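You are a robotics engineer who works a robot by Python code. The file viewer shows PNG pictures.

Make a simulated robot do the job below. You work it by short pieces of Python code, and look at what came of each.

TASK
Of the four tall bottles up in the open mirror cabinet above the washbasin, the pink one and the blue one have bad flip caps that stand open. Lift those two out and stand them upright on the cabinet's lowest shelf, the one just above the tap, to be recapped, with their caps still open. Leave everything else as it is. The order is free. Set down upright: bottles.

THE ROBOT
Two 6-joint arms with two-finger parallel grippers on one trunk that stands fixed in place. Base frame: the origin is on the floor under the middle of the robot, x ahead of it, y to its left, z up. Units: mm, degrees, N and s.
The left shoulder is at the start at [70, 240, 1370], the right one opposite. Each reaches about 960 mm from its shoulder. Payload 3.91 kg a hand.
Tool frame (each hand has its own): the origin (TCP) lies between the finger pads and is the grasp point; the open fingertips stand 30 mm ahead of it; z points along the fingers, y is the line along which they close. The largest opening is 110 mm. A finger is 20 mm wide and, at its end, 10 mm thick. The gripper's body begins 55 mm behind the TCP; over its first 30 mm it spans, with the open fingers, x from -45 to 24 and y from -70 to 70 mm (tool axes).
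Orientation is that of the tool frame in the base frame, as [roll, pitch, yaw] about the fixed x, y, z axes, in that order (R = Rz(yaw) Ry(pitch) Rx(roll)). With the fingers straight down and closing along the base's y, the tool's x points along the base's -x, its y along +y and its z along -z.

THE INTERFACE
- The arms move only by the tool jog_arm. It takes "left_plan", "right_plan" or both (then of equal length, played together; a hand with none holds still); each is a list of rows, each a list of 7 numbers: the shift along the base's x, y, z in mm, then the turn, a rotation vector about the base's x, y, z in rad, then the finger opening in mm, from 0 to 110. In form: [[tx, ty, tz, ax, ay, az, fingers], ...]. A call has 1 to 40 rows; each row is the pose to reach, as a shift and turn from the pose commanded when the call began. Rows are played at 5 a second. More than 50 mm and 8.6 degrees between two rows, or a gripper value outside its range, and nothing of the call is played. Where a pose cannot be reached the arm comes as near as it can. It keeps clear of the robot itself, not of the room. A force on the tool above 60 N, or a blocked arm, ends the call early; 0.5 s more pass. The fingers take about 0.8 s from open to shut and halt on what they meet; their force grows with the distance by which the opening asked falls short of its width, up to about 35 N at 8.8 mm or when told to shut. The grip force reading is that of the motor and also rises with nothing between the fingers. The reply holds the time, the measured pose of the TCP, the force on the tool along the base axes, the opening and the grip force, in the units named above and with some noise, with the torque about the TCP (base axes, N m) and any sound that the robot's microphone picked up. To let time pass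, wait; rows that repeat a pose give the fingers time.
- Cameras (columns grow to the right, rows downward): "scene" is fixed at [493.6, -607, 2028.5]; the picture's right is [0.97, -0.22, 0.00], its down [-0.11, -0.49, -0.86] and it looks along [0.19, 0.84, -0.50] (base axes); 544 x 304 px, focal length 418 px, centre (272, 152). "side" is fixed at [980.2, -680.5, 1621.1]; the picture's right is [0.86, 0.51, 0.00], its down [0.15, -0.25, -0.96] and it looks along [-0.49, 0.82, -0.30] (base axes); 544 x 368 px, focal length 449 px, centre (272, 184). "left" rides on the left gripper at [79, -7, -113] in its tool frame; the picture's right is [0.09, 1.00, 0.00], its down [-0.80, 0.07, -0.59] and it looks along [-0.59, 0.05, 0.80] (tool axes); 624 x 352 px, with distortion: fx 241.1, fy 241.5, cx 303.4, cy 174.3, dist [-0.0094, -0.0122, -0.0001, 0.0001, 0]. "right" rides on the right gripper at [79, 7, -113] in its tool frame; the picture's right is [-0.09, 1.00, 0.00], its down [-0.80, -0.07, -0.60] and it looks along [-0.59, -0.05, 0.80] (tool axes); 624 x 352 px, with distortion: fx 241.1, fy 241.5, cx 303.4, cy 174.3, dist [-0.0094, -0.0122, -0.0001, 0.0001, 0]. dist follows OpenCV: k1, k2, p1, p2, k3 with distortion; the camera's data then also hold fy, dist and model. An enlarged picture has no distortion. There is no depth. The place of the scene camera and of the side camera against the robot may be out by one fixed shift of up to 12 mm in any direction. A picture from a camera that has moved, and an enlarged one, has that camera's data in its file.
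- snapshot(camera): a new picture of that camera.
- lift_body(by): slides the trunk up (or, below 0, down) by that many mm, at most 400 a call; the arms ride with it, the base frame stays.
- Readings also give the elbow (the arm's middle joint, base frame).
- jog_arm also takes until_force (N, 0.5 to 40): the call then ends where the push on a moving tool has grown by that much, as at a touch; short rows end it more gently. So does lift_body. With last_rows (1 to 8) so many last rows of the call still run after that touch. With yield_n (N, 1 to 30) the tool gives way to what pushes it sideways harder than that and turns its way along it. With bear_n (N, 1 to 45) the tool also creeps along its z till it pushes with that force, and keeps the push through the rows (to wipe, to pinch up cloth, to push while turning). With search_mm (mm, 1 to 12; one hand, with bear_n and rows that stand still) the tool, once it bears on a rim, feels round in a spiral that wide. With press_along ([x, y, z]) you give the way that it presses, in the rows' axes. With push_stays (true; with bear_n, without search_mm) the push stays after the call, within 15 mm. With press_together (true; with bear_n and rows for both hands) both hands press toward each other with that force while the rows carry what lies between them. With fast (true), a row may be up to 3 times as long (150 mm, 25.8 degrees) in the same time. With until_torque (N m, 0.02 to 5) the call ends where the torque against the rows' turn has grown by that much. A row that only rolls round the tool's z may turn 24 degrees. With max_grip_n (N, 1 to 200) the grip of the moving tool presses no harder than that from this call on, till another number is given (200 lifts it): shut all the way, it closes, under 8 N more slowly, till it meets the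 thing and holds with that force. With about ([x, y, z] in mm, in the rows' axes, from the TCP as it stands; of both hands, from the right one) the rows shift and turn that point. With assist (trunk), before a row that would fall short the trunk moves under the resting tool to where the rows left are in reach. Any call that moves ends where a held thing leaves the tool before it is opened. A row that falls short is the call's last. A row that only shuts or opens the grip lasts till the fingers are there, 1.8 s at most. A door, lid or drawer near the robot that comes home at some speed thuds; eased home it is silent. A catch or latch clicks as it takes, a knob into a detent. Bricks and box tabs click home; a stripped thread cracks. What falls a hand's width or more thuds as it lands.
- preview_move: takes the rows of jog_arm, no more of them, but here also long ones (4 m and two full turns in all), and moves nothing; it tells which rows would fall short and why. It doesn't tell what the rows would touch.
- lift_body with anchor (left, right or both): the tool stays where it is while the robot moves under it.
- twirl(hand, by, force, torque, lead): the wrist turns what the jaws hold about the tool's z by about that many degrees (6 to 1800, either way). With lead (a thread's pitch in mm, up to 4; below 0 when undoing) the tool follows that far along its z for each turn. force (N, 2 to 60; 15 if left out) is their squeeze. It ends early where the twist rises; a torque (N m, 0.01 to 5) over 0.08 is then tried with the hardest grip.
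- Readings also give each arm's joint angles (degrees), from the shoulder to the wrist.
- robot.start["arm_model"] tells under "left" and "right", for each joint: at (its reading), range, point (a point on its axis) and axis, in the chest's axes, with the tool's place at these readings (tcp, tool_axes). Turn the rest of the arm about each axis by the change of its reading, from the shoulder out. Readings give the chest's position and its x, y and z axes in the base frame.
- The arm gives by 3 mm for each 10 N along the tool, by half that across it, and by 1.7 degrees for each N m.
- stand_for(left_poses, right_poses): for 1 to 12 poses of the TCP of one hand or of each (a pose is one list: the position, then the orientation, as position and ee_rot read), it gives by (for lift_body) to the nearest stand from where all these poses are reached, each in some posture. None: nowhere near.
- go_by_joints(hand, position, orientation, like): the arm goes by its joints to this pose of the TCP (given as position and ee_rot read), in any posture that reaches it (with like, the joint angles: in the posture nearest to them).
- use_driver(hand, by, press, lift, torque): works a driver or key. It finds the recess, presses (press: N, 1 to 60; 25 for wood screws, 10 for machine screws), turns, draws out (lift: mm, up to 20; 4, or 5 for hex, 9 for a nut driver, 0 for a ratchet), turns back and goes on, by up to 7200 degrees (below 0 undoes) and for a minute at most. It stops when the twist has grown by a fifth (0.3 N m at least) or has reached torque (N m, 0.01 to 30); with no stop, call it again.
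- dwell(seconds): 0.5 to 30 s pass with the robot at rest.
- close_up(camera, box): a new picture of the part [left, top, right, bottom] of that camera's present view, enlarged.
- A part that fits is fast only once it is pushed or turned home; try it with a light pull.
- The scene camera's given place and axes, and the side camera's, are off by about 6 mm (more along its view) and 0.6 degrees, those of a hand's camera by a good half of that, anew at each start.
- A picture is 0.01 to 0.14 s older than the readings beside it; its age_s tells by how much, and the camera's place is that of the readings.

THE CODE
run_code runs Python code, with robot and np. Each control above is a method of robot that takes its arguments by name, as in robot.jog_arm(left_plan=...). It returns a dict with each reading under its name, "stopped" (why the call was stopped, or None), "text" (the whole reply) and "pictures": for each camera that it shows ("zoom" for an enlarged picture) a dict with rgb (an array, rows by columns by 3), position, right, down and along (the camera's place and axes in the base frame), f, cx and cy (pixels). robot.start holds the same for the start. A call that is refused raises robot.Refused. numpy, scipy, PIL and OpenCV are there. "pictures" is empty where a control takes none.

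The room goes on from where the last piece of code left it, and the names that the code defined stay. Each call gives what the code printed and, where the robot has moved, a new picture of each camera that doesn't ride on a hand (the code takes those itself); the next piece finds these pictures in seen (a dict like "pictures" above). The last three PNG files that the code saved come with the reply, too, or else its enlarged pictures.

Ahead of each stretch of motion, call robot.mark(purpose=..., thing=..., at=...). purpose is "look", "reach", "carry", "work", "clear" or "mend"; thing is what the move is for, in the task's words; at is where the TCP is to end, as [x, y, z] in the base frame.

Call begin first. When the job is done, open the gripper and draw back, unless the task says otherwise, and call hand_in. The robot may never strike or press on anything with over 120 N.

Request:
begin()

```text
The code runs in /workdir/runs/start0.
clock: 0.0
left_position: [482.0, 511.0, 1399.1]
left_ee_rot: [-180.0, 0.1, -180.0]
left_ft_force: [-1.2, 0.5, -0.7]
left_torque: [0.0, -0.02, -0.03]
left_grip_width: 109.9
left_finger_force: 0.0
left_joint angles: [-6.7, 134.7, 0.0, 97.9, 133.8, -77.6, 5.8]
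left_elbow: [123.9, 530.1, 1654.9]
right_position: [450.1, -378.7, 1295.8]
right_ee_rot: [-179.9, -0.1, -180.0]
right_ft_force: [0.9, 0.4, 0.7]
right_torque: [0.01, 0.03, -0.03]
right_grip_width: 110.0
right_finger_force: 0.0
right_joint angles: [-13.4, 145.5, 0.0, 120.6, -43.9, 52.6, -158.7]
right_elbow: [165.9, -473.5, 1696.2]
trunk travel left (down, up): [-865.0, 75.0]
chest position: [2.8, 0.6, 1369.6]
chest axes: [[1.0, 0.0, -0.0022], [0.0, 1.0, -0.0004], [0.0022, 0.0004, 1.0]]
at 0 s; pictures: scene, side
```

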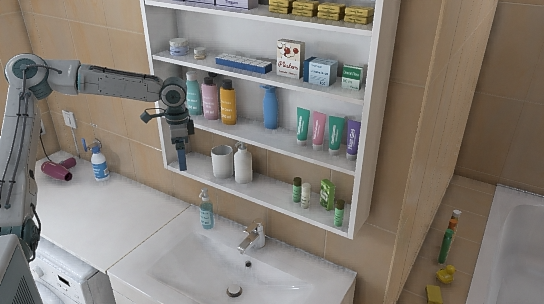

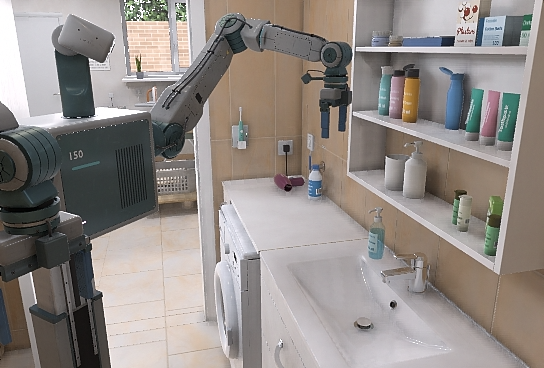

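```python
import json
from PIL import Image
print(robot.start.keys())
print(robot.start['text'])
print(robot.start['arm_model'])
for k,p in robot.start['pictures'].items():
    print(k,{a:b for a,b in p.items() if a!='rgb'})
def save(p,n):
    Image.fromarray(np.asarray(p['rgb']).astype(np.uint8)).save(n)
z1=robot.close_up(camera='scene',box=[170,55,300,145])['pictures']['zoom']
z2=robot.close_up(camera='side',box=[365,50,485,145])['pictures']['zoom']
save(z1,'z1.png');save(z2,'z2.png')
for p in (z1,z2): print(p['rgb'].shape,{a:b for a,b in p.items() if a!='rgb'})
```

```text
dict_keys(['stopped', 'text', 'clock', 'left_position', 'left_ee_rot', 'left_ft_force', 'left_torque', 'left_grip_width', 'left_finger_force', 'left_joint angles', 'left_elbow', 'right_position', 'right_ee_rot', 'right_ft_force', 'right_torque', 'right_grip_width', 'right_finger_force', 'right_joint angles', 'right_elbow', 'trunk travel left (down, up)', 'chest position', 'chest axes', 'pictures', 'arm_model'])
clock: 0.0
left_position: [482.0, 511.0, 1399.1]
left_ee_rot: [-180.0, 0.1, -180.0]
left_ft_force: [-1.2, 0.5, -0.7]
left_torque: [0.0, -0.02, -0.03]
left_grip_width: 109.9
left_finger_force: 0.0
left_joint angles: [-6.7, 134.7, 0.0, 97.9, 133.8, -77.6, 5.8]
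left_elbow: [123.9, 530.1, 1654.9]
right_position: [450.1, -378.7, 1295.8]
right_ee_rot: [-179.9, -0.1, -180.0]
right_ft_force: [0.9, 0.4, 0.7]
right_torque: [0.01, 0.03, -0.03]
right_grip_width: 110.0
right_finger_force: 0.0
right_joint angles: [-13.4, 145.5, 0.0, 120.6, -43.9, 52.6, -158.7]
right_elbow: [165.9, -473.5, 1696.2]
trunk travel left (down, up): [-865.0, 75.0]
chest position: [2.8, 0.6, 1369.6]
chest axes: [[1.0, 0.0, -0.0022], [0.0, 1.0, -0.0004], [0.0022, 0.0004, 1.0]]
{'left': {'at': [-6.68, 134.7, 0.0, 97.87, 133.78, -77.62, 5.8], 'range': [[-66.0, 170.0], [-23.0, 147.0], [0.0, 0.0], [2.0, 144.0], [-164.0, 164.0], [-115.0, 115.0], [-172.0, 172.0]], 'point': [[67.0, 165.3, 0.9], [67.0, 239.5, 0.9], [76.9, 326.8, 86.9], [119.8, 530.8, 285.3], [236.2, 533.6, 274.7], [474.4, 509.8, 223.6], [474.8, 509.8, 168.6]], 'axis': [[0.0, -1.0, -0.0004], [0.9935, 0.0, -0.1142], [0.0, 0.0, 0.0], [-0.0812, 0.7037, -0.7059], [-0.9731, 0.0972, 0.2088], [-0.0995, -0.995, -0.0002], [-0.0058, 0.0003, 1.0]], 'slides': [False, False, False, False, False, False, False], 'tcp': [475.5, 509.8, 33.6], 'tool_axes': [[-1.0, -0.0015, -0.0058], [-0.0015, 1.0, -0.0003], [0.0058, -0.0003, -1.0]]}, 'right': {'at': [-13.39, 145.49, 0.0, 120.57, -43.95, 52.56, -158.72], 'range': [[-66.0, 170.0], [-23.0, 147.0], [0.0, 0.0], [2.0, 144.0], [-164.0, 164.0], [-115.0, 115.0], [-172.0, 172.0]], 'point': [[67.0, -166.3, 0.8], [67.0, -240.5, 0.7], [90.3, -310.3, 99.4], [164.0, -473.0, 324.9], [262.6, -449.5, 266.6], [444.2, -378.9, 118.4], [444.4, -378.9, 63.4]], 'axis': [[0.0, -1.0, -0.0004], [-0.9733, -0.0001, 0.2294], [0.0, 0.0, 0.0], [0.13, 0.8238, 0.5518], [0.7419, 0.2884, -0.6053], [-0.3629, 0.9318, -0.0008], [0.0033, 0.0004, -1.0]], 'slides': [False, False, False, False, False, False, False],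 'tcp': [444.8, -378.8, -71.6], 'tool_axes': [[-1.0, -0.0001, -0.0033], [-0.0001, 1.0, 0.0004], [0.0033, 0.0004, -1.0]]}}
scene {'position': array([ 493.6, -607. , 2028.5]), 'right': array([ 0.9745, -0.2243,  0.    ]), 'down': array([-0.1128, -0.4903, -0.8642]), 'along': array([ 0.1938,  0.8422, -0.5031]), 'f': 417.6, 'cx': 272.0, 'cy': 152.0, 'age_s': 0.015}
right {'position': array([ 371.7, -372.5, 1407.8]), 'right': array([ 8.680e-02,  9.962e-01, -2.000e-04]), 'down': array([ 0.8007, -0.0697,  0.5951]), 'along': array([ 0.5928, -0.0518, -0.8037]), 'f': 241.1, 'cx': 303.4, 'cy': 174.3, 'fy': 241.5, 'dist': array([-0.0094, -0.0122, -0.0001,  0.0001,  0.    ]), 'model': 'radial', 'age_s': 0.033}
left {'position': array([ 404.5,  504.8, 1511.8]), 'right': array([-8.97e-02,  9.96e-01, -7.00e-04]), 'down': array([0.8009, 0.0726, 0.5943]), 'along': array([ 0.592 ,  0.0528, -0.8042]), 'f': 241.1, 'cx': 303.4, 'cy': 174.3, 'fy': 241.5, 'dist': array([-0.0094, -0.0122, -0.0001,  0.0001,  0.    ]), 'model': 'radial', 'age_s': 0.036}
side {'position': array([ 980.2, -680.5, 1621.1]), 'right': array([0.8593, 0.5114, 0.    ]), 'down': array([ 0.1511, -0.254 , -0.9553]), 'along': array([-0.4886,  0.8209, -0.2955]), 'f': 449.3, 'cx': 272.0, 'cy': 184.0, 'age_s': 0.029}
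(304, 544, 3) {'position': array([ 493.6, -607. , 2028.5]), 'right': array([ 0.9745, -0.2243,  0.    ]), 'down': array([-0.1128, -0.4903, -0.8642]), 'along': array([ 0.1938,  0.8422, -0.5031]), 'f': 1410.6, 'cx': 397.0, 'cy': 327.6, 'age_s': 0.015}
(368, 544, 3) {'position': array([ 980.2, -680.5, 1621.1]), 'right': array([0.8593, 0.5114, 0.    ]), 'down': array([ 0.1511, -0.254 , -0.9553]), 'along': array([-0.4886,  0.8209, -0.2955]), 'f': 1740.6, 'cx': -320.7, 'cy': 519.1, 'age_s': 0.029}
at 0 s; pictures: z1.png, z2.png
```

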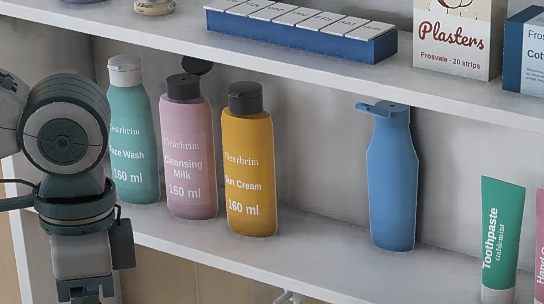

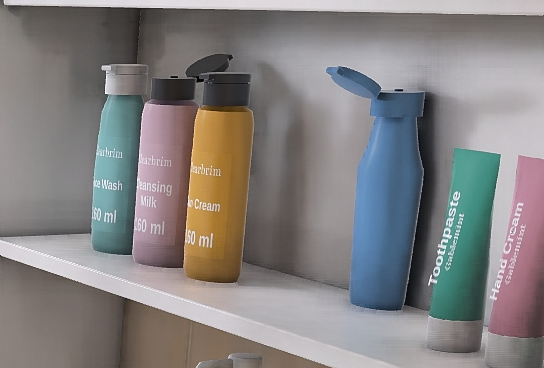

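```python
import cv2
from scipy.spatial.transform import Rotation as Rot
np.set_printoptions(precision=2,suppress=True,linewidth=150)
def ray(p,u,v):
    if 'dist' in p:
        K=np.array([[p['f'],0,p['cx']],[0,p.get('fy',p['f']),p['cy']],[0,0,1]])
        x,y=cv2.undistortPoints(np.array([[[u,v]]],float),K,np.array(p['dist']))[0,0]
    else:
        x=(u-p['cx'])/p['f'];y=(v-p['cy'])/p.get('fy',p['f'])
    d=np.array(p['along'])+x*np.array(p['right'])+y*np.array(p['down'])
    return np.array(p['position'],float),d/np.linalg.norm(d)
def tri(*obs):
    A=np.zeros((3,3));b=np.zeros(3);rs=[]
    for p,u,v in obs:
        o,d=ray(p,u,v);M=np.eye(3)-np.outer(d,d);A+=M;b+=M@o;rs.append((o,M))
    X=np.linalg.solve(A,b)
    return X,[round(float(np.linalg.norm(M@(X-o))),1) for o,M in rs]
def proj(p,X):
    d=np.array(X,float)-p['position'];z=d@p['along'];x=d@p['right']/z;y=d@p['down']/z
    if 'dist' in p:
        k1,k2,p1,p2,k3=p['dist'];r2=x*x+y*y;s=1+k1*r2+k2*r2*r2
        x,y=x*s+2*p1*x*y+p2*(r2+2*x*x),y*s+p1*(r2+2*y*y)+2*p2*x*y
    return np.array([p['cx']+p['f']*x,p['cy']+p.get('fy',p['f'])*y]).T
def onz(p,u,v,z):
    o,d=ray(p,u,v);return o+d*(z-o[2])/d[2]
def big(p,n,s=2):
    im=Image.fromarray(np.asarray(p['rgb']).astype(np.uint8));im.resize((im.width*s,im.height*s),Image.LANCZOS).save(n)
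print('pink cap',tri((z1,183,77),(z2,174,77)))
print('orange cap',tri((z1,245,87),(z2,226,74)))
print('teal cap',tri((z1,125,60),(z2,126,66)))
print('blue cap',tri((z1,393,105),(z2,398,91)))
S=robot.start['pictures']
big(S['scene'],'a.png');big(S['side'],'b.png')
im=np.vstack([S['left']['rgb'],S['right']['rgb']]);Image.fromarray(im.astype(np.uint8)).save('c.png')
```

```text
pink cap (array([ 588.52,  735.29, 1545.11]), [4.6, 4.6])
orange cap (array([ 642.75,  678.12, 1551.12]), [4.7, 4.7])
teal cap (array([ 535.29,  782.37, 1550.53]), [4.5, 4.5])
blue cap (array([ 774.26,  615.26, 1545.54]), [5.2, 5.2])
at 0 s; pictures: a.png, b.png, c.png
```

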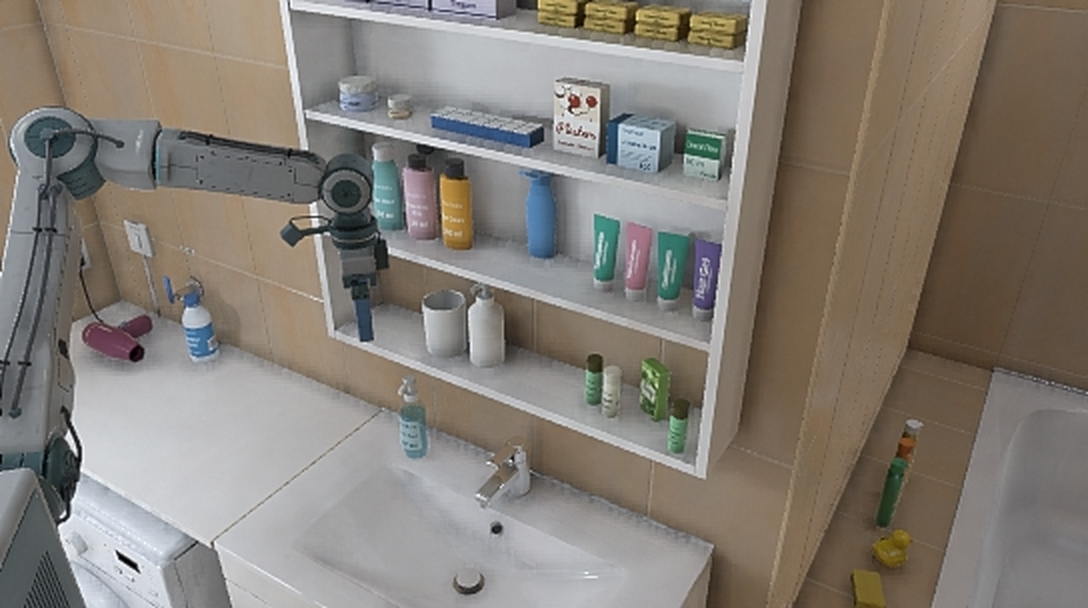

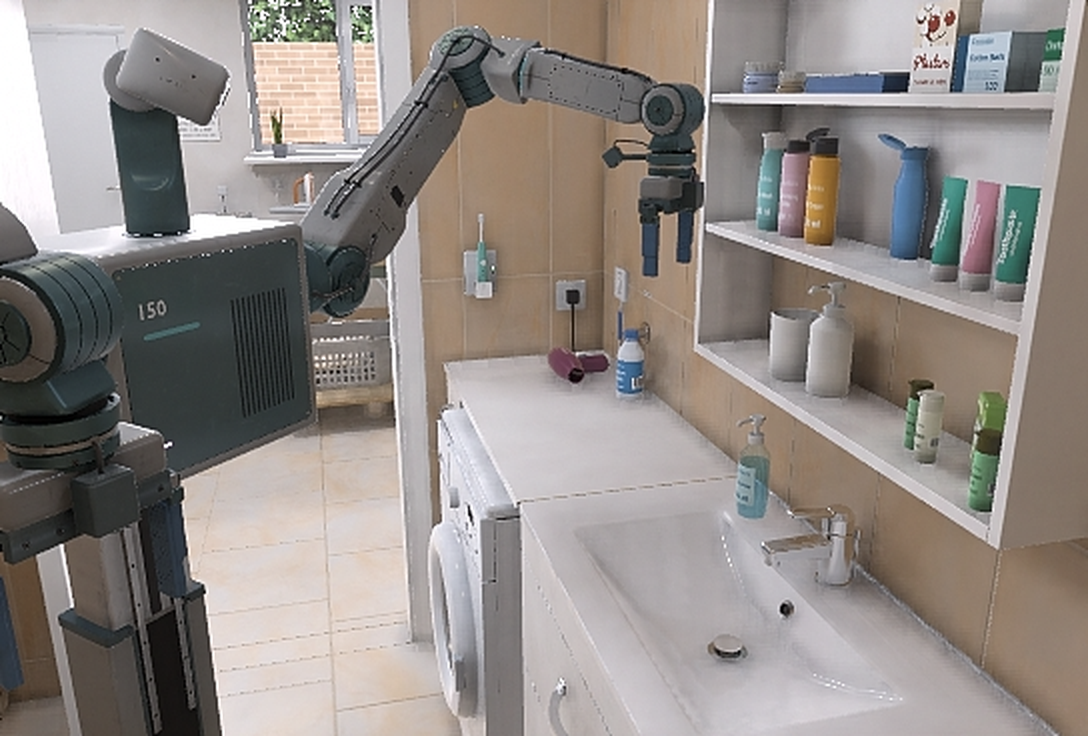

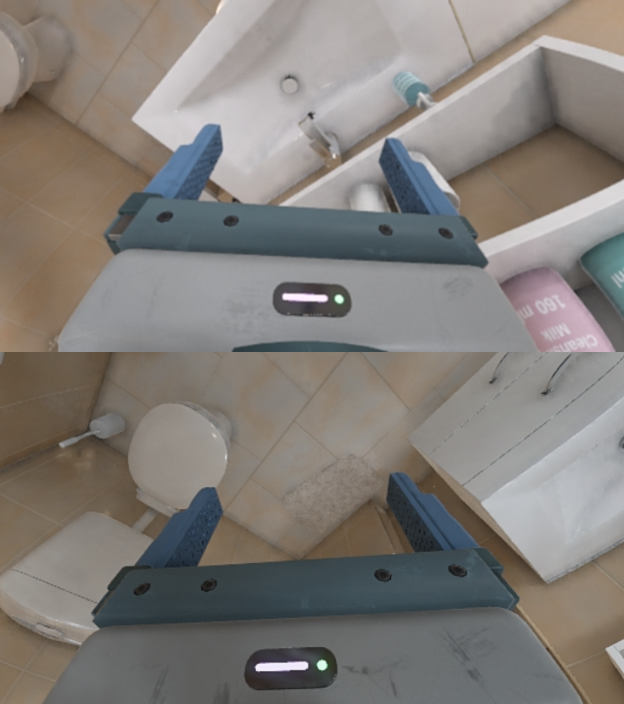

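```python
def zoom(cam,box):
    return robot.close_up(camera=cam,box=box)['pictures']['zoom']
def grid(p,n,s=2,step=50,pts=None):
    im=cv2.resize(np.asarray(p['rgb']).astype(np.uint8),None,fx=s,fy=s,interpolation=cv2.INTER_CUBIC)
    h,w=p['rgb'].shape[:2]
    for x in range(0,w,step):
        cv2.line(im,(x*s,0),(x*s,8),(255,255,0),1);cv2.putText(im,str(x),(x*s+2,20),0,0.4,(255,0,0),1)
    for y in range(0,h,step):
        cv2.line(im,(0,y*s),(8,y*s),(255,255,0),1);cv2.putText(im,str(y),(10,y*s+4),0,0.4,(255,0,0),1)
    if pts is not None:
        for X in pts:
            u,v=proj(p,X);cv2.drawMarker(im,(int(round((u+.5)*s-.5)),int(round((v+.5)*s-.5))),(255,0,0),cv2.MARKER_CROSS,8,1)
    Image.fromarray(im).save(n)
def Rm(e): return Rot.from_euler('xyz',e,degrees=True).as_matrix()
L0=np.array(robot.start['left_position']);RL0=Rm(robot.start['left_ee_rot'])
tips=[L0+RL0@np.array([x,y,30]) for x in(-10,10) for y in(-65,-55,55,65)]
h1=zoom('scene',[140,105,230,180]);h2=zoom('side',[300,80,380,145])
grid(h1,'a.png',pts=tips);grid(h2,'b.png',pts=tips);grid(S['left'],'c.png',pts=tips)
```

```text
at 0 s; pictures: a.png, b.png, c.png
```

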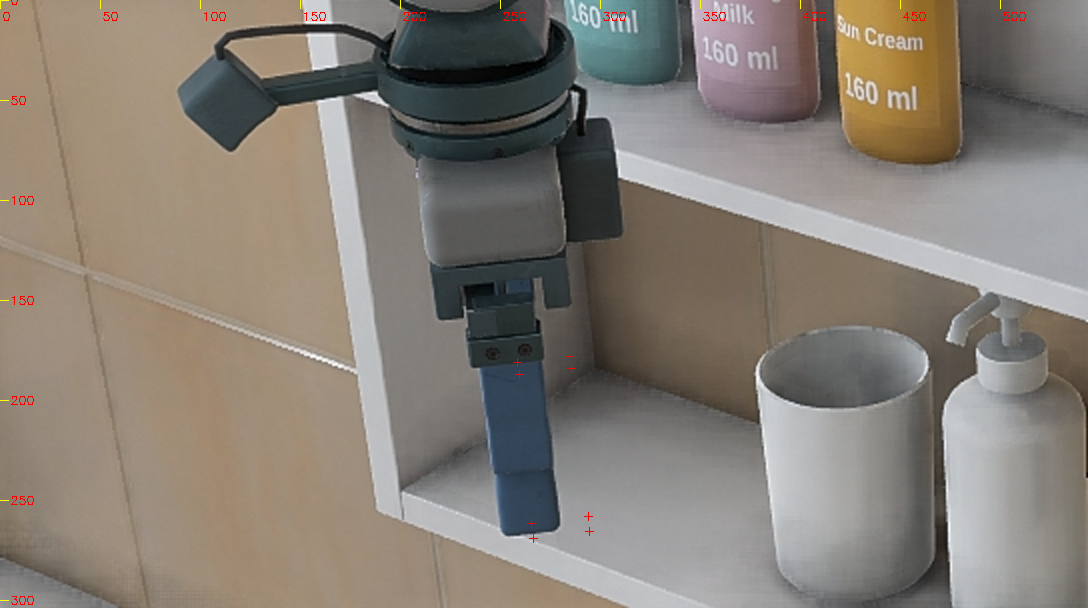

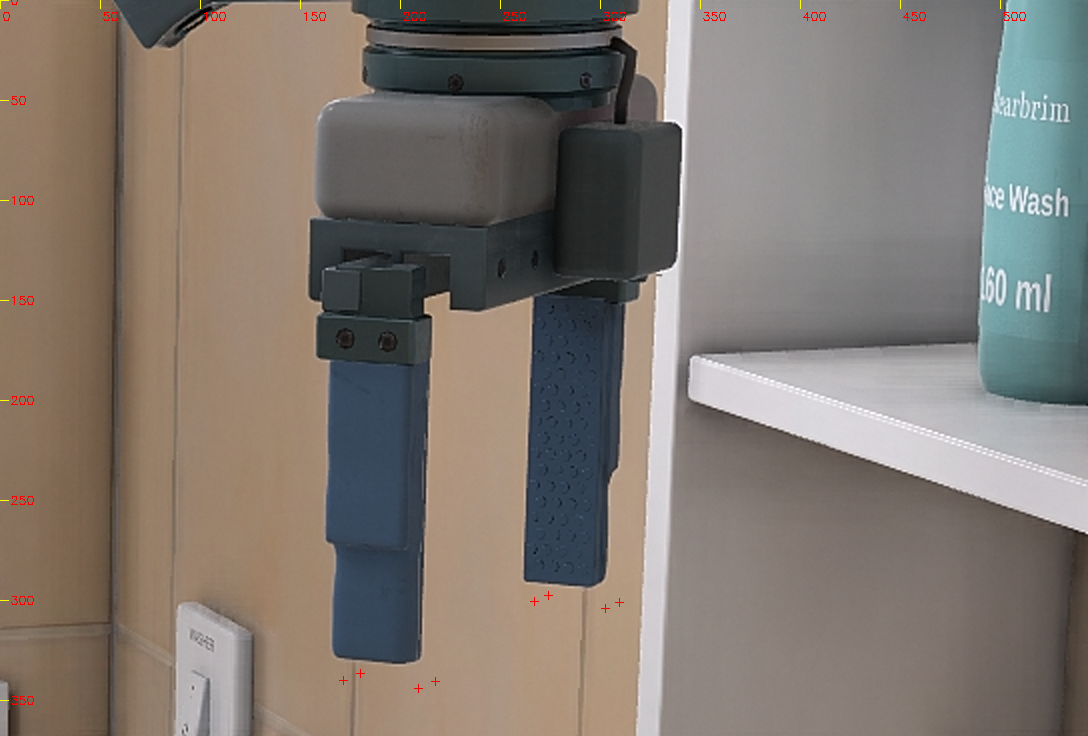

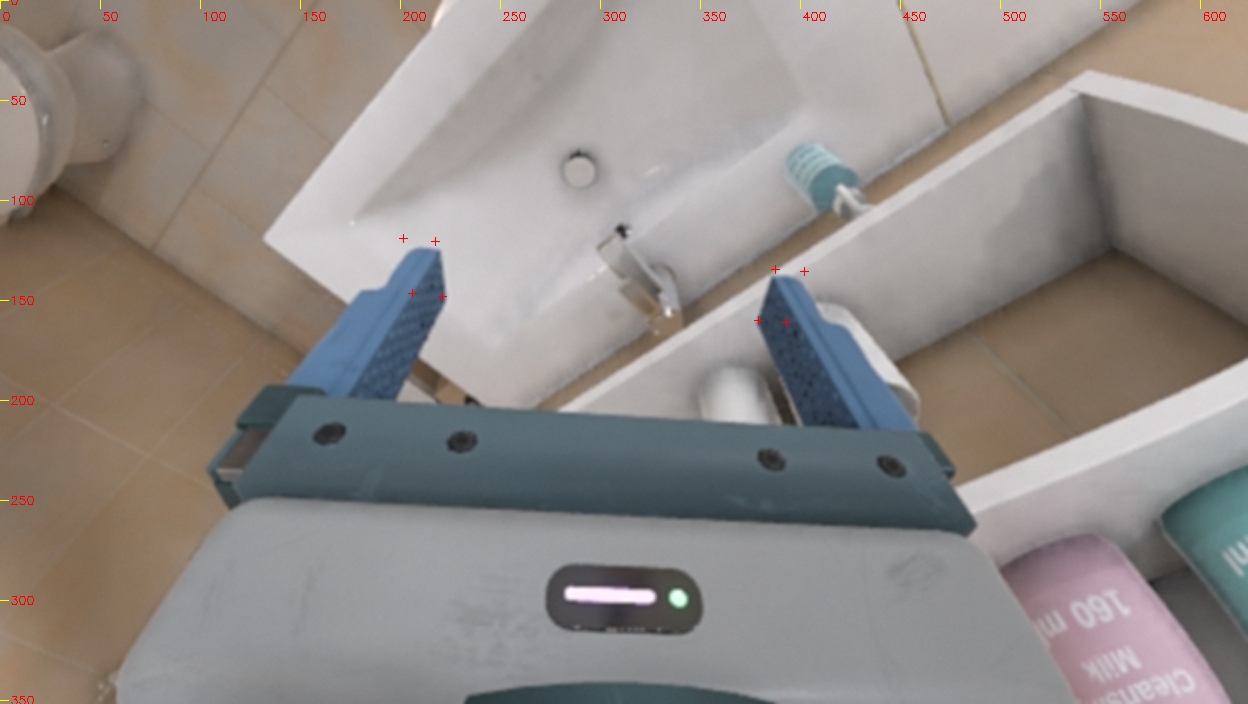

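```python
c1=zoom('scene',[200,205,290,304]);c2=zoom('side',[335,235,445,345])
c3=zoom('left',[260,60,380,180])
grid(c1,'a.png');grid(c2,'b.png');grid(c3,'c.png')
```

```text
at 0 s; pictures: a.png, b.png, c.png
```

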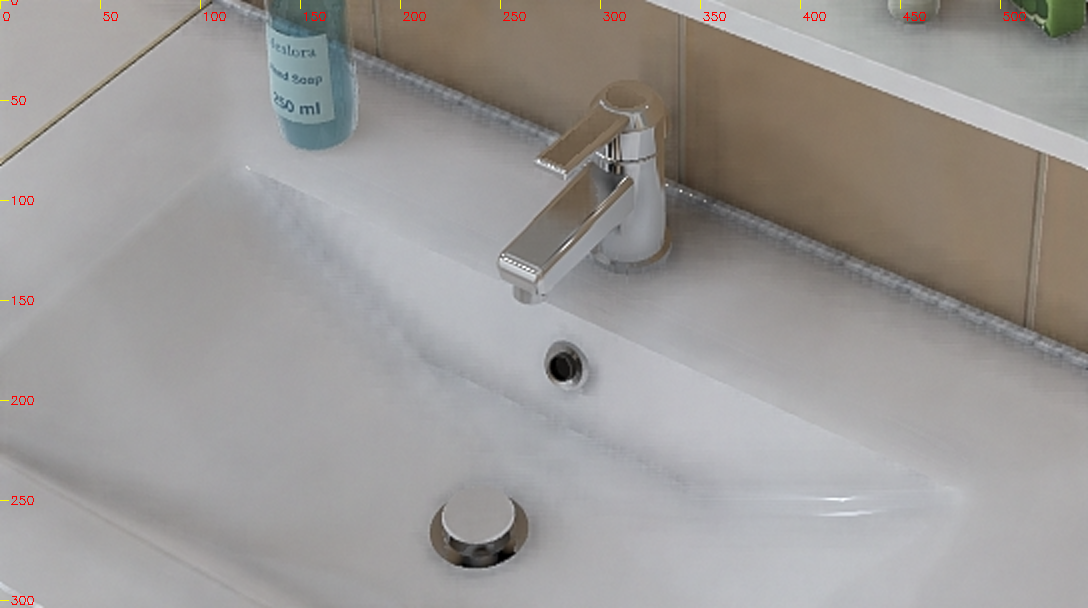

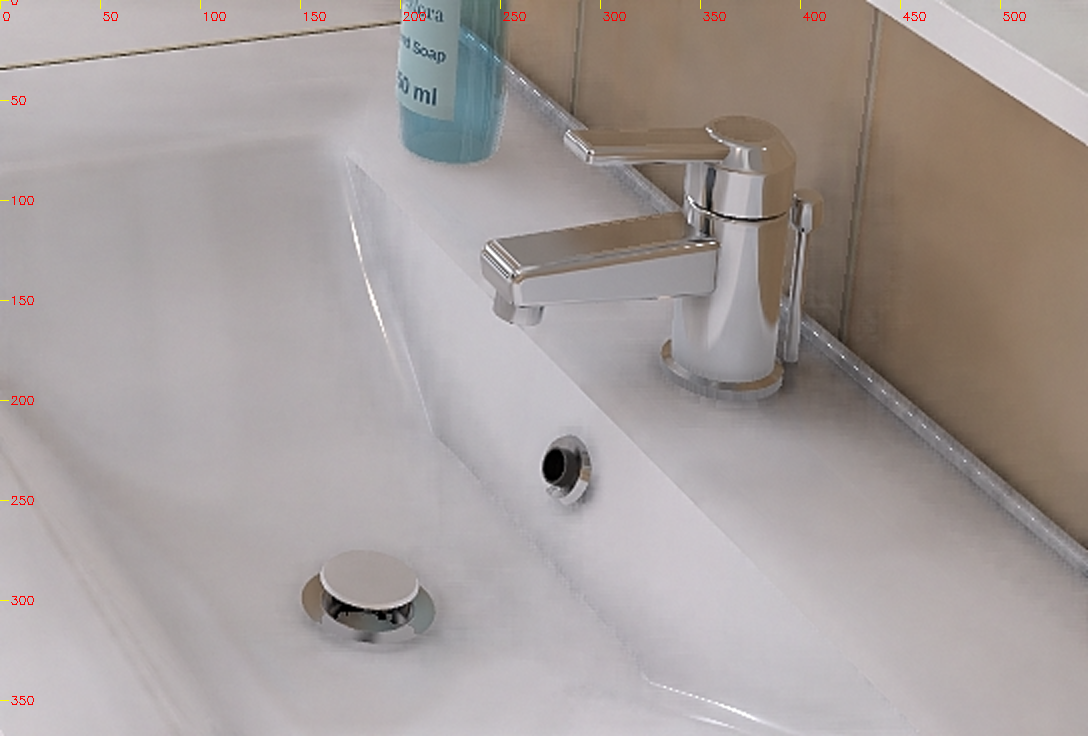

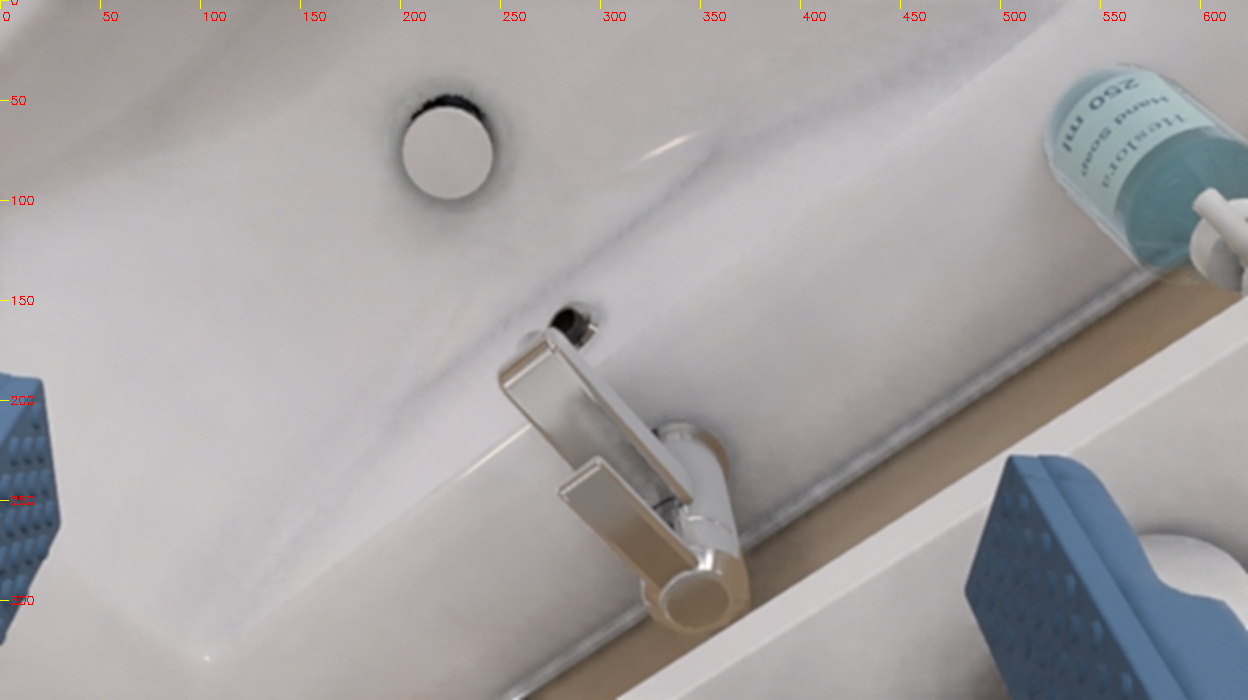

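```python
d1=zoom('side',[335,130,445,210]);d2=zoom('left',[480,10,624,150]);d3=zoom('left',[470,180,624,352])
grid(d1,'a.png');grid(d2,'b.png');grid(d3,'c.png')
```

```text
at 0 s; pictures: a.png, b.png, c.png
```

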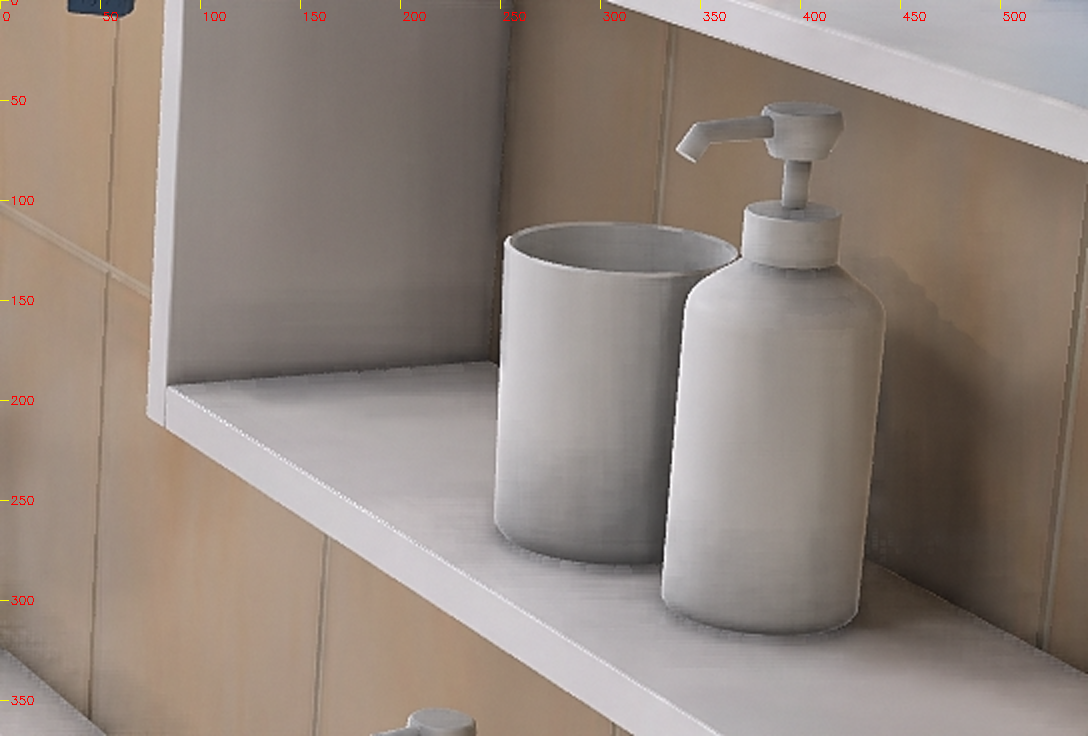

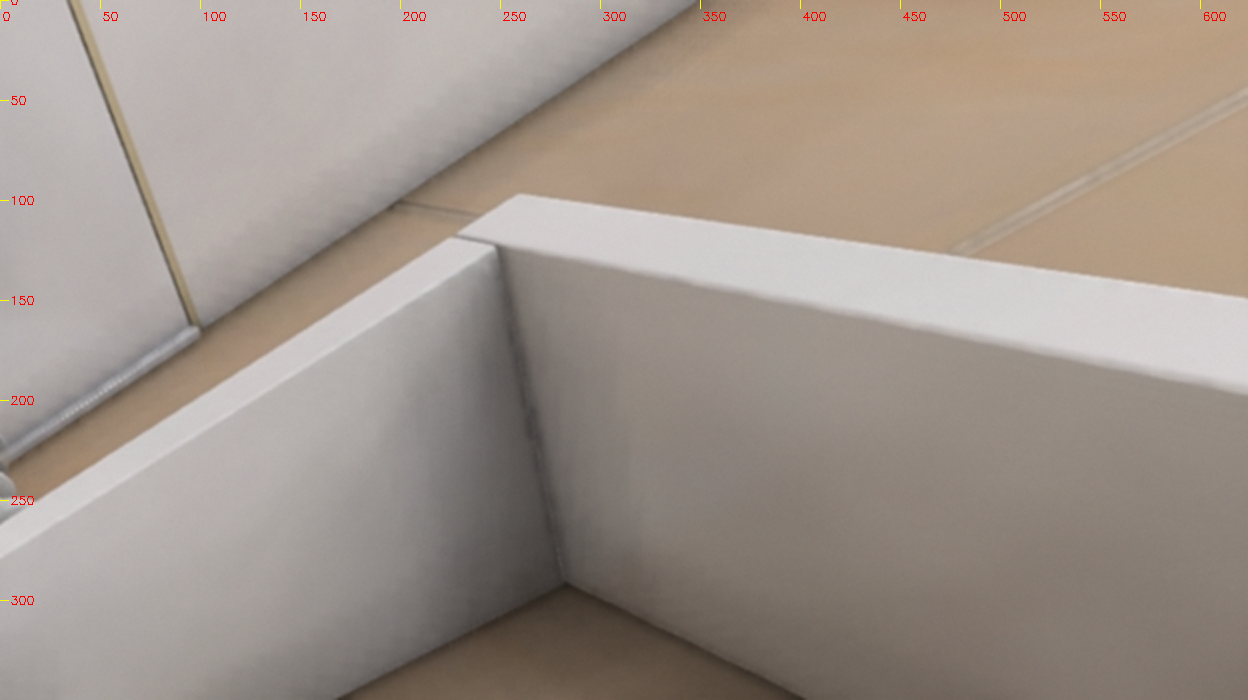

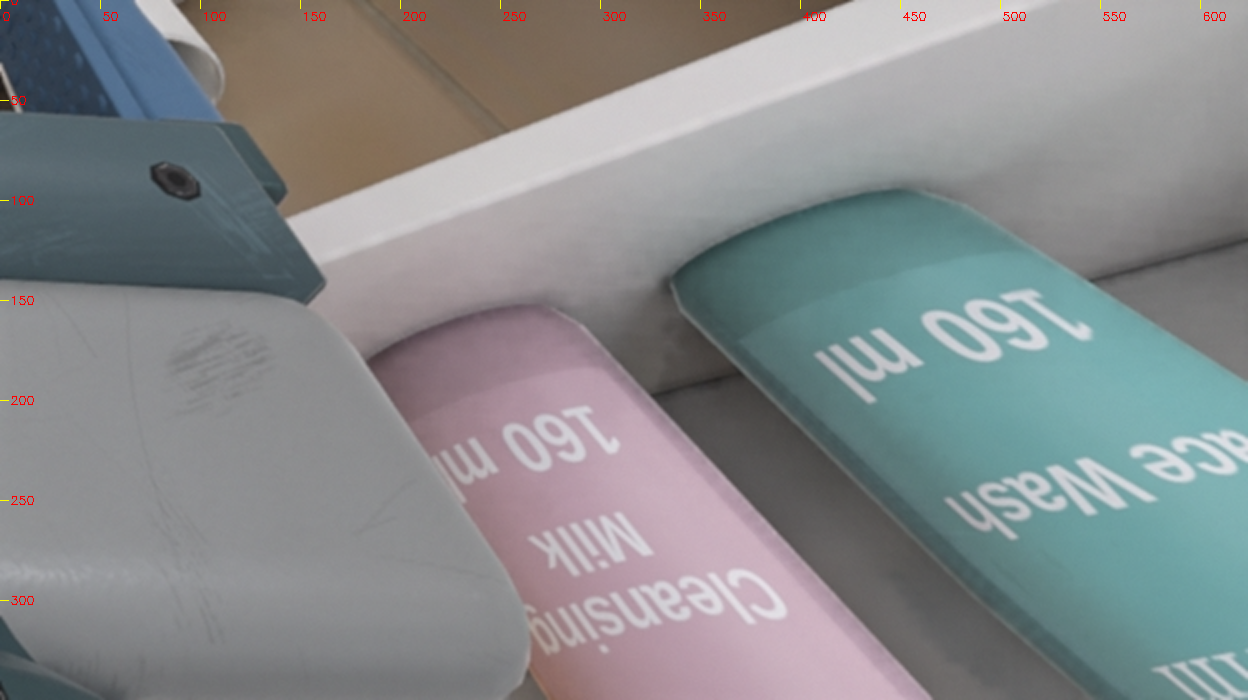

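```python
e1=zoom('scene',[270,160,390,250]);e2=zoom('side',[430,150,544,285]);e3=zoom('right',[390,0,624,250])
grid(e1,'a.png');grid(e2,'b.png');grid(e3,'c.png')
```

```text
at 0 s; pictures: a.png, b.png, c.png
```

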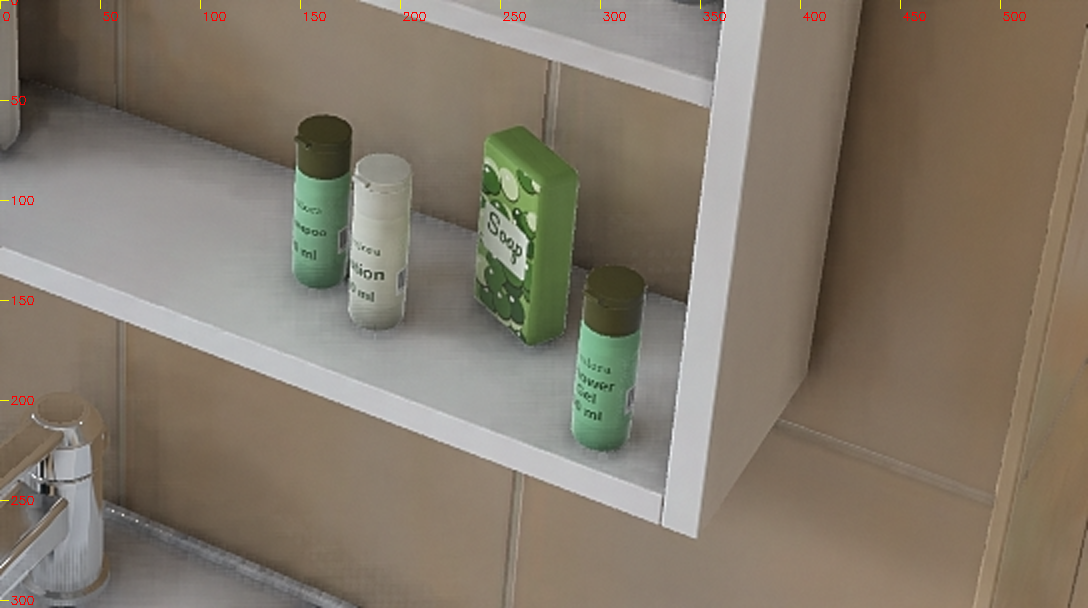

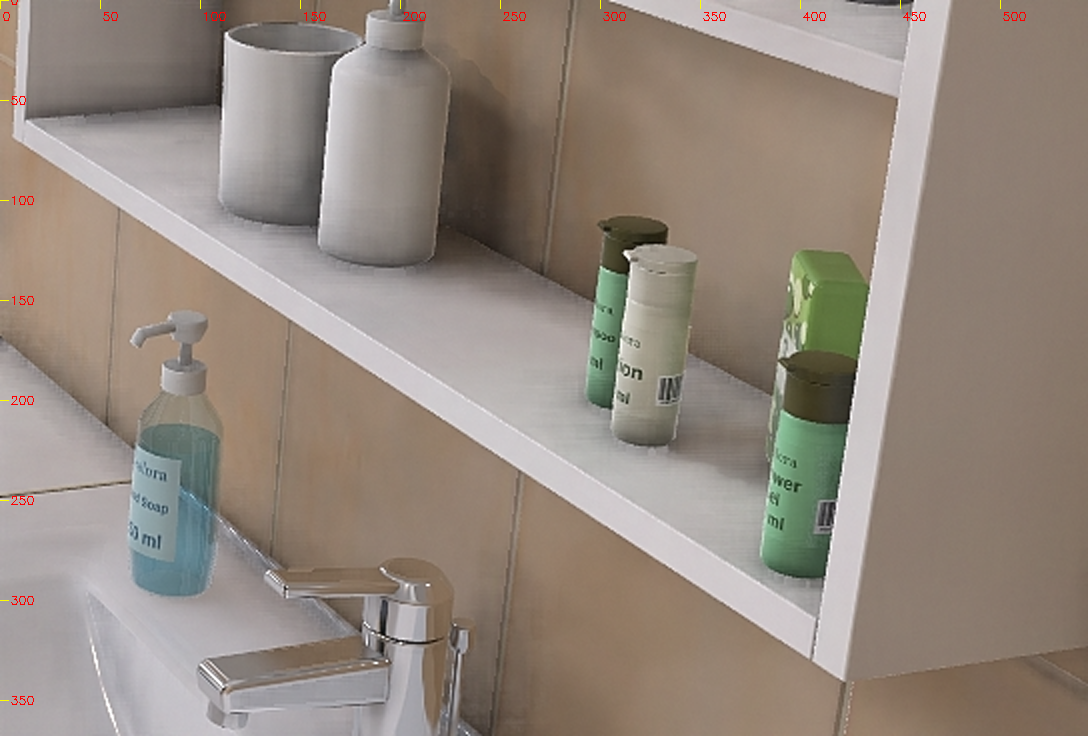

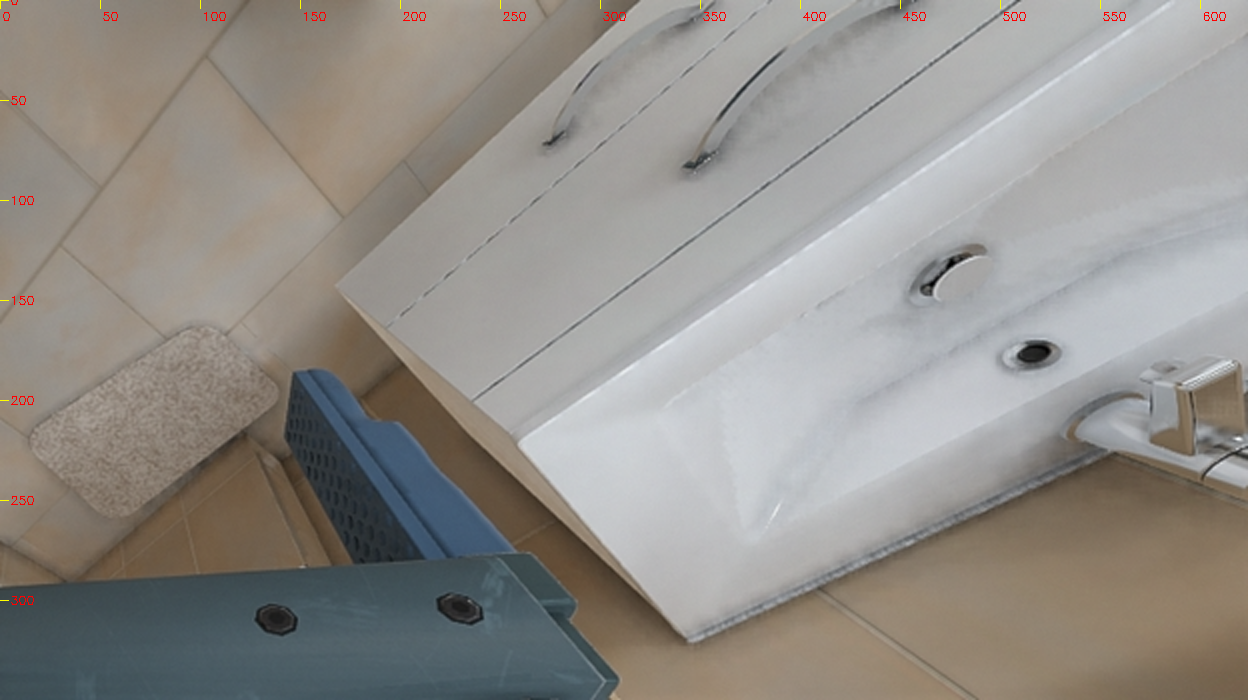

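```python
from scipy.optimize import least_squares
R0=np.array(robot.start['right_position']);RR0=Rm(robot.start['right_ee_rot'])
def tag(p,cam,R=None):
    p['cam']=cam;p['Rt']=np.eye(3) if R is None else R;return p
for p in (z1,h1,c1,e1,S['scene']):tag(p,'scene')
for p in (z2,h2,c2,d1,e2,S['side']):tag(p,'side')
for p in (c3,d2,d3,S['left']):tag(p,'left',RL0)
for p in (e3,S['right']):tag(p,'right',RR0)
def o2(p,u,v):return (p,(u+.5)/2-.5,(v+.5)/2-.5)
OBS={
'plug':[o2(c1,478,516),o2(c2,369,579),o2(c3,448,153),o2(e3,963,278)],
'over':[o2(c1,562,368),o2(c2,554,467),o2(c3,565,321),o2(e3,1034,353)],
'tap':[o2(c1,627,97),o2(c2,742,130),o2(c3,695,599)],
'LFt':[o2(h1,402,491),o2(d1,168,386),o2(d2,497,246)],
'LFo':[o2(h1,378,511),o2(d1,147,415),o2(d2,520,195)],
'LB':[o2(h1,595,368),o2(d1,492,361),o2(d2,566,582)],
'RFt':[o2(e1,662,494),o2(e2,816,620)],
'RFo':[o2(e1,697,538),o2(e2,846,681)],
'MRt':[o2(e1,712,83),o2(e2,901,63)],
'MRb':[o2(e1,709,107),o2(e2,897,97)],
'basFR':[o2(e3,519,443),o2(S['left'],264,238)],
'pink0':[o2(h1,735,54),o2(d3,527,453),(z2,157,228)],
'teal0':[o2(h1,599,16),o2(d3,950,338),o2(h2,1011,290)],
'pinkcap':[(z1,183,77),(z2,174,77)],
'orangecap':[(z1,245,87),(z2,226,74)],
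'tealcap':[(z1,125,60),(z2,126,66)],
'bluecap':[(z1,393,105),(z2,398,91)],
}
KNOWN=[(L0+RL0@np.array([0,-65,30]),o2(h1,530.5,534)),(L0+RL0@np.array([0,-65,30]),o2(h2,370,660)),(L0+RL0@np.array([0,55,30]),o2(h2,561,584))]
CAMS=['scene','side','left','right']
CAL={c:np.zeros(6) for c in CAMS}
def cor(p,cal=None):
    c=(cal or CAL)[p['cam']];Rt=p['Rt']
    dR=Rot.from_rotvec(Rt@np.radians(c[3:])).as_matrix()
    q=dict(p);q['position']=np.array(p['position'])+Rt@c[:3]
    for k in('right','down','along'):q[k]=dR@np.array(p[k])
    return q
def BA(extra=None):
    global CAL,P
    names=list(OBS)
    X0=np.array([tri(*[(cor(p),u,v) for p,u,v in OBS[n]])[0] for n in names])
    def err(X,ob,cal):
        p,u,v=ob;q=cor(p,cal);sig=1.0
        return (proj(q,X)-[u,v])/sig
    def res(x):
        sh=x[24:27];cal={c:x[6*i:6*i+6].copy() for i,c in enumerate(CAMS)}
        r=[sh/6]
        for c in CAMS:
            s=1 if c in('scene','side') else .55
            r.append(cal[c][:3]/(4*s));r.append(cal[c][3:]/(.4*s))
        cal['scene'][:3]+=sh;cal['side'][:3]+=sh
        X=dict(zip(names,x[27:].reshape(-1,3)))
        for n in names:
            for ob in OBS[n]:r.append(err(X[n],ob,cal))
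        for Xk,ob in KNOWN:r.append(err(Xk,ob,cal)/2)
        r.append(np.array([X['LFt'][2]-X['RFt'][2],X['LFt'][2]-X['LB'][2],X['LFo'][2]-X['RFo'][2],*(X['MRt'][:2]-X['RFt'][:2])/3])/.7)
        return np.concatenate(r)
    s=least_squares(res,np.r_[np.zeros(27),X0.ravel()],loss='soft_l1')
    x=s.x;CAL={c:x[6*i:6*i+6].copy() for i,c in enumerate(CAMS)};CAL['scene'][:3]+=x[24:27];CAL['side'][:3]+=x[24:27]
    P=dict(zip(names,x[27:].reshape(-1,3)))
    sd=np.sqrt(np.diag(np.linalg.inv(s.jac.T@s.jac)))[27:].reshape(-1,3)
    print('cost',s.cost);print(CAL)
    for i,n in enumerate(names):print(n,P[n],sd[i],[np.round(err(P[n],ob,CAL),1).tolist() for ob in OBS[n]])
    print([np.round(err(Xk,ob,CAL),1).tolist() for Xk,ob in KNOWN])
BA()
d=P['RFt']-P['LFt'];print(np.linalg.norm(d),np.degrees(np.arctan2(d[1],d[0])))
d=P['LB']-P['LFt'];print(np.linalg.norm(d),np.degrees(np.arctan2(d[1],d[0])))
```

```text
cost 14.279469001597022
{'scene': array([ 1.62,  0.47, -4.83,  0.14, -0.17, -0.41]), 'side': array([-0.3 ,  1.12, -5.55, -0.14,  0.26, -0.17]), 'left': array([ 2.23, -0.74, -3.29,  0.04, -0.1 , -0.13]), 'right': array([ 0.54,  0.06,  0.29,  0.04,  0.06, -0.1 ])}
plug [613.37 483.28 807.62] [1.95 3.14 3.47] [[0.5, -0.1], [-0.1, -0.1], [0.0, -0.5], [-0.0, 0.3]]
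over [677.15 547.24 851.58] [1.96 3.29 3.33] [[-0.2, 0.6], [0.5, -0.3], [-0.1, 0.1], [0.0, -0.6]]
tap [ 732.9   606.88 1009.53] [1.83 3.19 2.58] [[-0.4, 0.0], [-0.3, 0.3], [0.1, 0.6]]
LFt [ 420.9   811.44 1175.21] [1.8  3.44 1.81] [[-0.6, -0.1], [0.7, 0.1], [-0.2, -0.2]]
LFo [ 408.24  823.74 1158.6 ] [1.87 3.62 1.9 ] [[-0.3, -0.3], [0.9, -0.0], [-0.3, -0.5]]
LB [ 518.84  910.14 1175.02] [1.88 4.14 1.91] [[0.3, -0.5], [-1.0, 0.2], [0.1, 0.5]]
RFt [ 945.68  289.15 1175.28] [2.36 3.28 1.83] [[0.0, 0.3], [-0.0, -0.1]]
RFo [ 959.16  276.27 1158.57] [2.47 3.49 1.93] [[0.3, -0.4], [-0.3, 0.2]]
MRt [ 945.28  288.37 1396.09] [2.27 3.39 1.48] [[-0.2, -0.2], [0.1, 0.1]]
MRb [ 945.61  288.95 1383.58] [2.28 3.58 1.59] [[-0.1, 0.1], [0.1, -0.1]]
basFR [719.63  48.97 885.42] [2.98 3.13 3.98] [[0.0, -0.0], [-0.0, 0.0]]
pink0 [ 592.98  725.84 1423.55] [1.85 3.13 1.41] [[5.7, -1.8], [0.0, -0.2], [-1.5, 0.3]]
teal0 [ 534.55  771.91 1425.09] [1.43 3.16 1.35] [[0.4, 0.4], [0.1, 0.2], [-0.2, 0.3]]
pinkcap [ 597.49  730.44 1541.73] [1.57 4.26 1.67] [[-0.3, 0.4], [0.3, -0.3]]
orangecap [ 651.2   673.66 1547.61] [1.52 3.92 1.65] [[-0.2, 0.2], [0.2, -0.2]]
tealcap [ 544.75  777.31 1547.21] [1.68 4.58 1.7 ] [[-0.3, 0.5], [0.3, -0.3]]
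bluecap [ 781.93  611.   1541.86] [1.71 3.79 1.73] [[0.0, -0.0], [-0.0, 0.0]]
[[-0.5, 0.8], [0.5, 0.2], [-1.0, -1.3]]
740.3951742795123 -44.86381753824299
139.03547784434372 45.22076865950762
at 0 s; pictures: none, as the robot has not moved
```

```python
OBS['pink0']=OBS['pink0'][1:]
BA()
O=P['LFt'].copy();O[2]=0
a=np.radians(-44.87);U=np.array([np.cos(a),np.sin(a),0]);W=np.array([-np.sin(a),np.cos(a),0]);Z=np.array([0,0,1.])
C=np.c_[U,W,Z]
def toC(X):return (np.array(X)-O)@C
def toB(c):return O+np.array(c,float)@C.T
for n in P:print(n,toC(P[n]))
print('L',toC(L0),'shoulder',toC([70,240,1370]),toC([70,-240,1370]))
f1=tag(zoom('scene',[175,64,255,130]),'scene');f2=tag(zoom('side',[370,60,430,126]),'side')
f3=tag(zoom('scene',[245,78,295,134]),'scene');f4=tag(zoom('side',[425,62,485,134]),'side')
grid(f1,'a.png',s=3);grid(f2,'b.png',s=3)
```

```text
cost 7.3330976115706505
{'scene': array([ 1.01,  0.47, -4.91,  0.14, -0.19, -0.41]), 'side': array([-0.44,  1.47, -5.5 , -0.15,  0.28, -0.18]), 'left': array([ 2.28, -1.02, -3.59,  0.05, -0.1 , -0.14]), 'right': array([ 0.52,  0.06,  0.28,  0.04,  0.06, -0.1 ])}
plug [613.31 482.92 807.91] [1.95 3.18 3.49] [[0.5, -0.1], [-0.1, -0.1], [0.0, -0.4], [-0.0, 0.3]]
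over [677.07 546.9  851.81] [1.96 3.34 3.36] [[-0.2, 0.6], [0.5, -0.4], [-0.1, 0.1], [0.0, -0.6]]
tap [ 732.84  606.58 1009.66] [1.83 3.25 2.6 ] [[-0.3, 0.0], [-0.3, 0.3], [0.1, 0.6]]
LFt [ 420.83  811.45 1175.11] [1.8  3.5  1.83] [[-0.5, -0.1], [0.5, 0.2], [-0.1, -0.2]]
LFo [ 408.15  823.71 1158.53] [1.87 3.68 1.91] [[-0.2, -0.4], [0.7, 0.0], [-0.3, -0.5]]
LB [ 518.79  910.18 1174.92] [1.89 4.2  1.93] [[0.5, -0.5], [-1.1, 0.2], [0.1, 0.4]]
RFt [ 945.56  289.33 1175.17] [2.36 3.28 1.84] [[-0.0, 0.3], [-0.0, -0.1]]
RFo [ 959.02  276.36 1158.5 ] [2.47 3.49 1.94] [[0.3, -0.4], [-0.3, 0.2]]
MRt [ 945.18  288.67 1395.93] [2.28 3.38 1.48] [[-0.1, -0.2], [0.1, 0.1]]
MRb [ 945.53  289.32 1383.39] [2.28 3.57 1.59] [[-0.1, 0.1], [0.1, -0.1]]
basFR [719.49  48.7  885.82] [2.99 3.15 4.  ] [[0.0, -0.0], [-0.0, 0.0]]
pink0 [ 593.99  726.69 1423.45] [1.45 2.93 1.37] [[0.0, 0.1], [-0.1, 0.2]]
teal0 [ 534.6   772.04 1425.14] [1.45 3.21 1.35] [[0.7, 0.1], [0.1, -0.0], [-0.2, -0.0]]
pinkcap [ 597.32  731.34 1541.48] [1.57 4.2  1.67] [[-0.2, 0.3], [0.2, -0.2]]
orangecap [ 651.06  674.52 1547.36] [1.52 3.9  1.65] [[-0.1, 0.1], [0.1, -0.1]]
tealcap [ 544.57  778.24 1546.96] [1.67 4.5  1.69] [[-0.2, 0.3], [0.2, -0.2]]
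bluecap [ 781.85  611.85 1541.61] [1.72 3.82 1.74] [[0.1, -0.1], [-0.1, 0.1]]
[[-0.2, 0.6], [0.3, 0.2], [-1.1, -1.3]]
plug [368.19 -97.04 807.91]
over [368.25  -6.72 851.81]
tap [ 365.66   74.93 1009.66]
LFt [   0.      0.   1175.11]
LFo [ -17.63   -0.26 1158.53]
LB [  -0.23  139.08 1174.92]
RFt [ 740.24    0.16 1175.17]
RFo [ 758.93    0.47 1158.5 ]
MRt [ 740.44   -0.57 1395.93]
MRb [ 740.23    0.13 1383.39]
basFR [ 749.79 -329.87  885.82]
pink0 [ 182.52   62.09 1423.45]
teal0 [ 108.43   52.33 1425.14]
pinkcap [ 181.6    67.74 1541.48]
orangecap [ 259.77   65.39 1547.36]
tealcap [ 111.13   63.76 1546.96]
bluecap [ 396.68  113.24 1541.61]
L [ 255.32 -169.78 1399.1 ] shoulder [ 154.52 -652.5  1370.  ] [ 493.16 -992.69 1370.  ]
at 0 s; pictures: a.png, b.png
```

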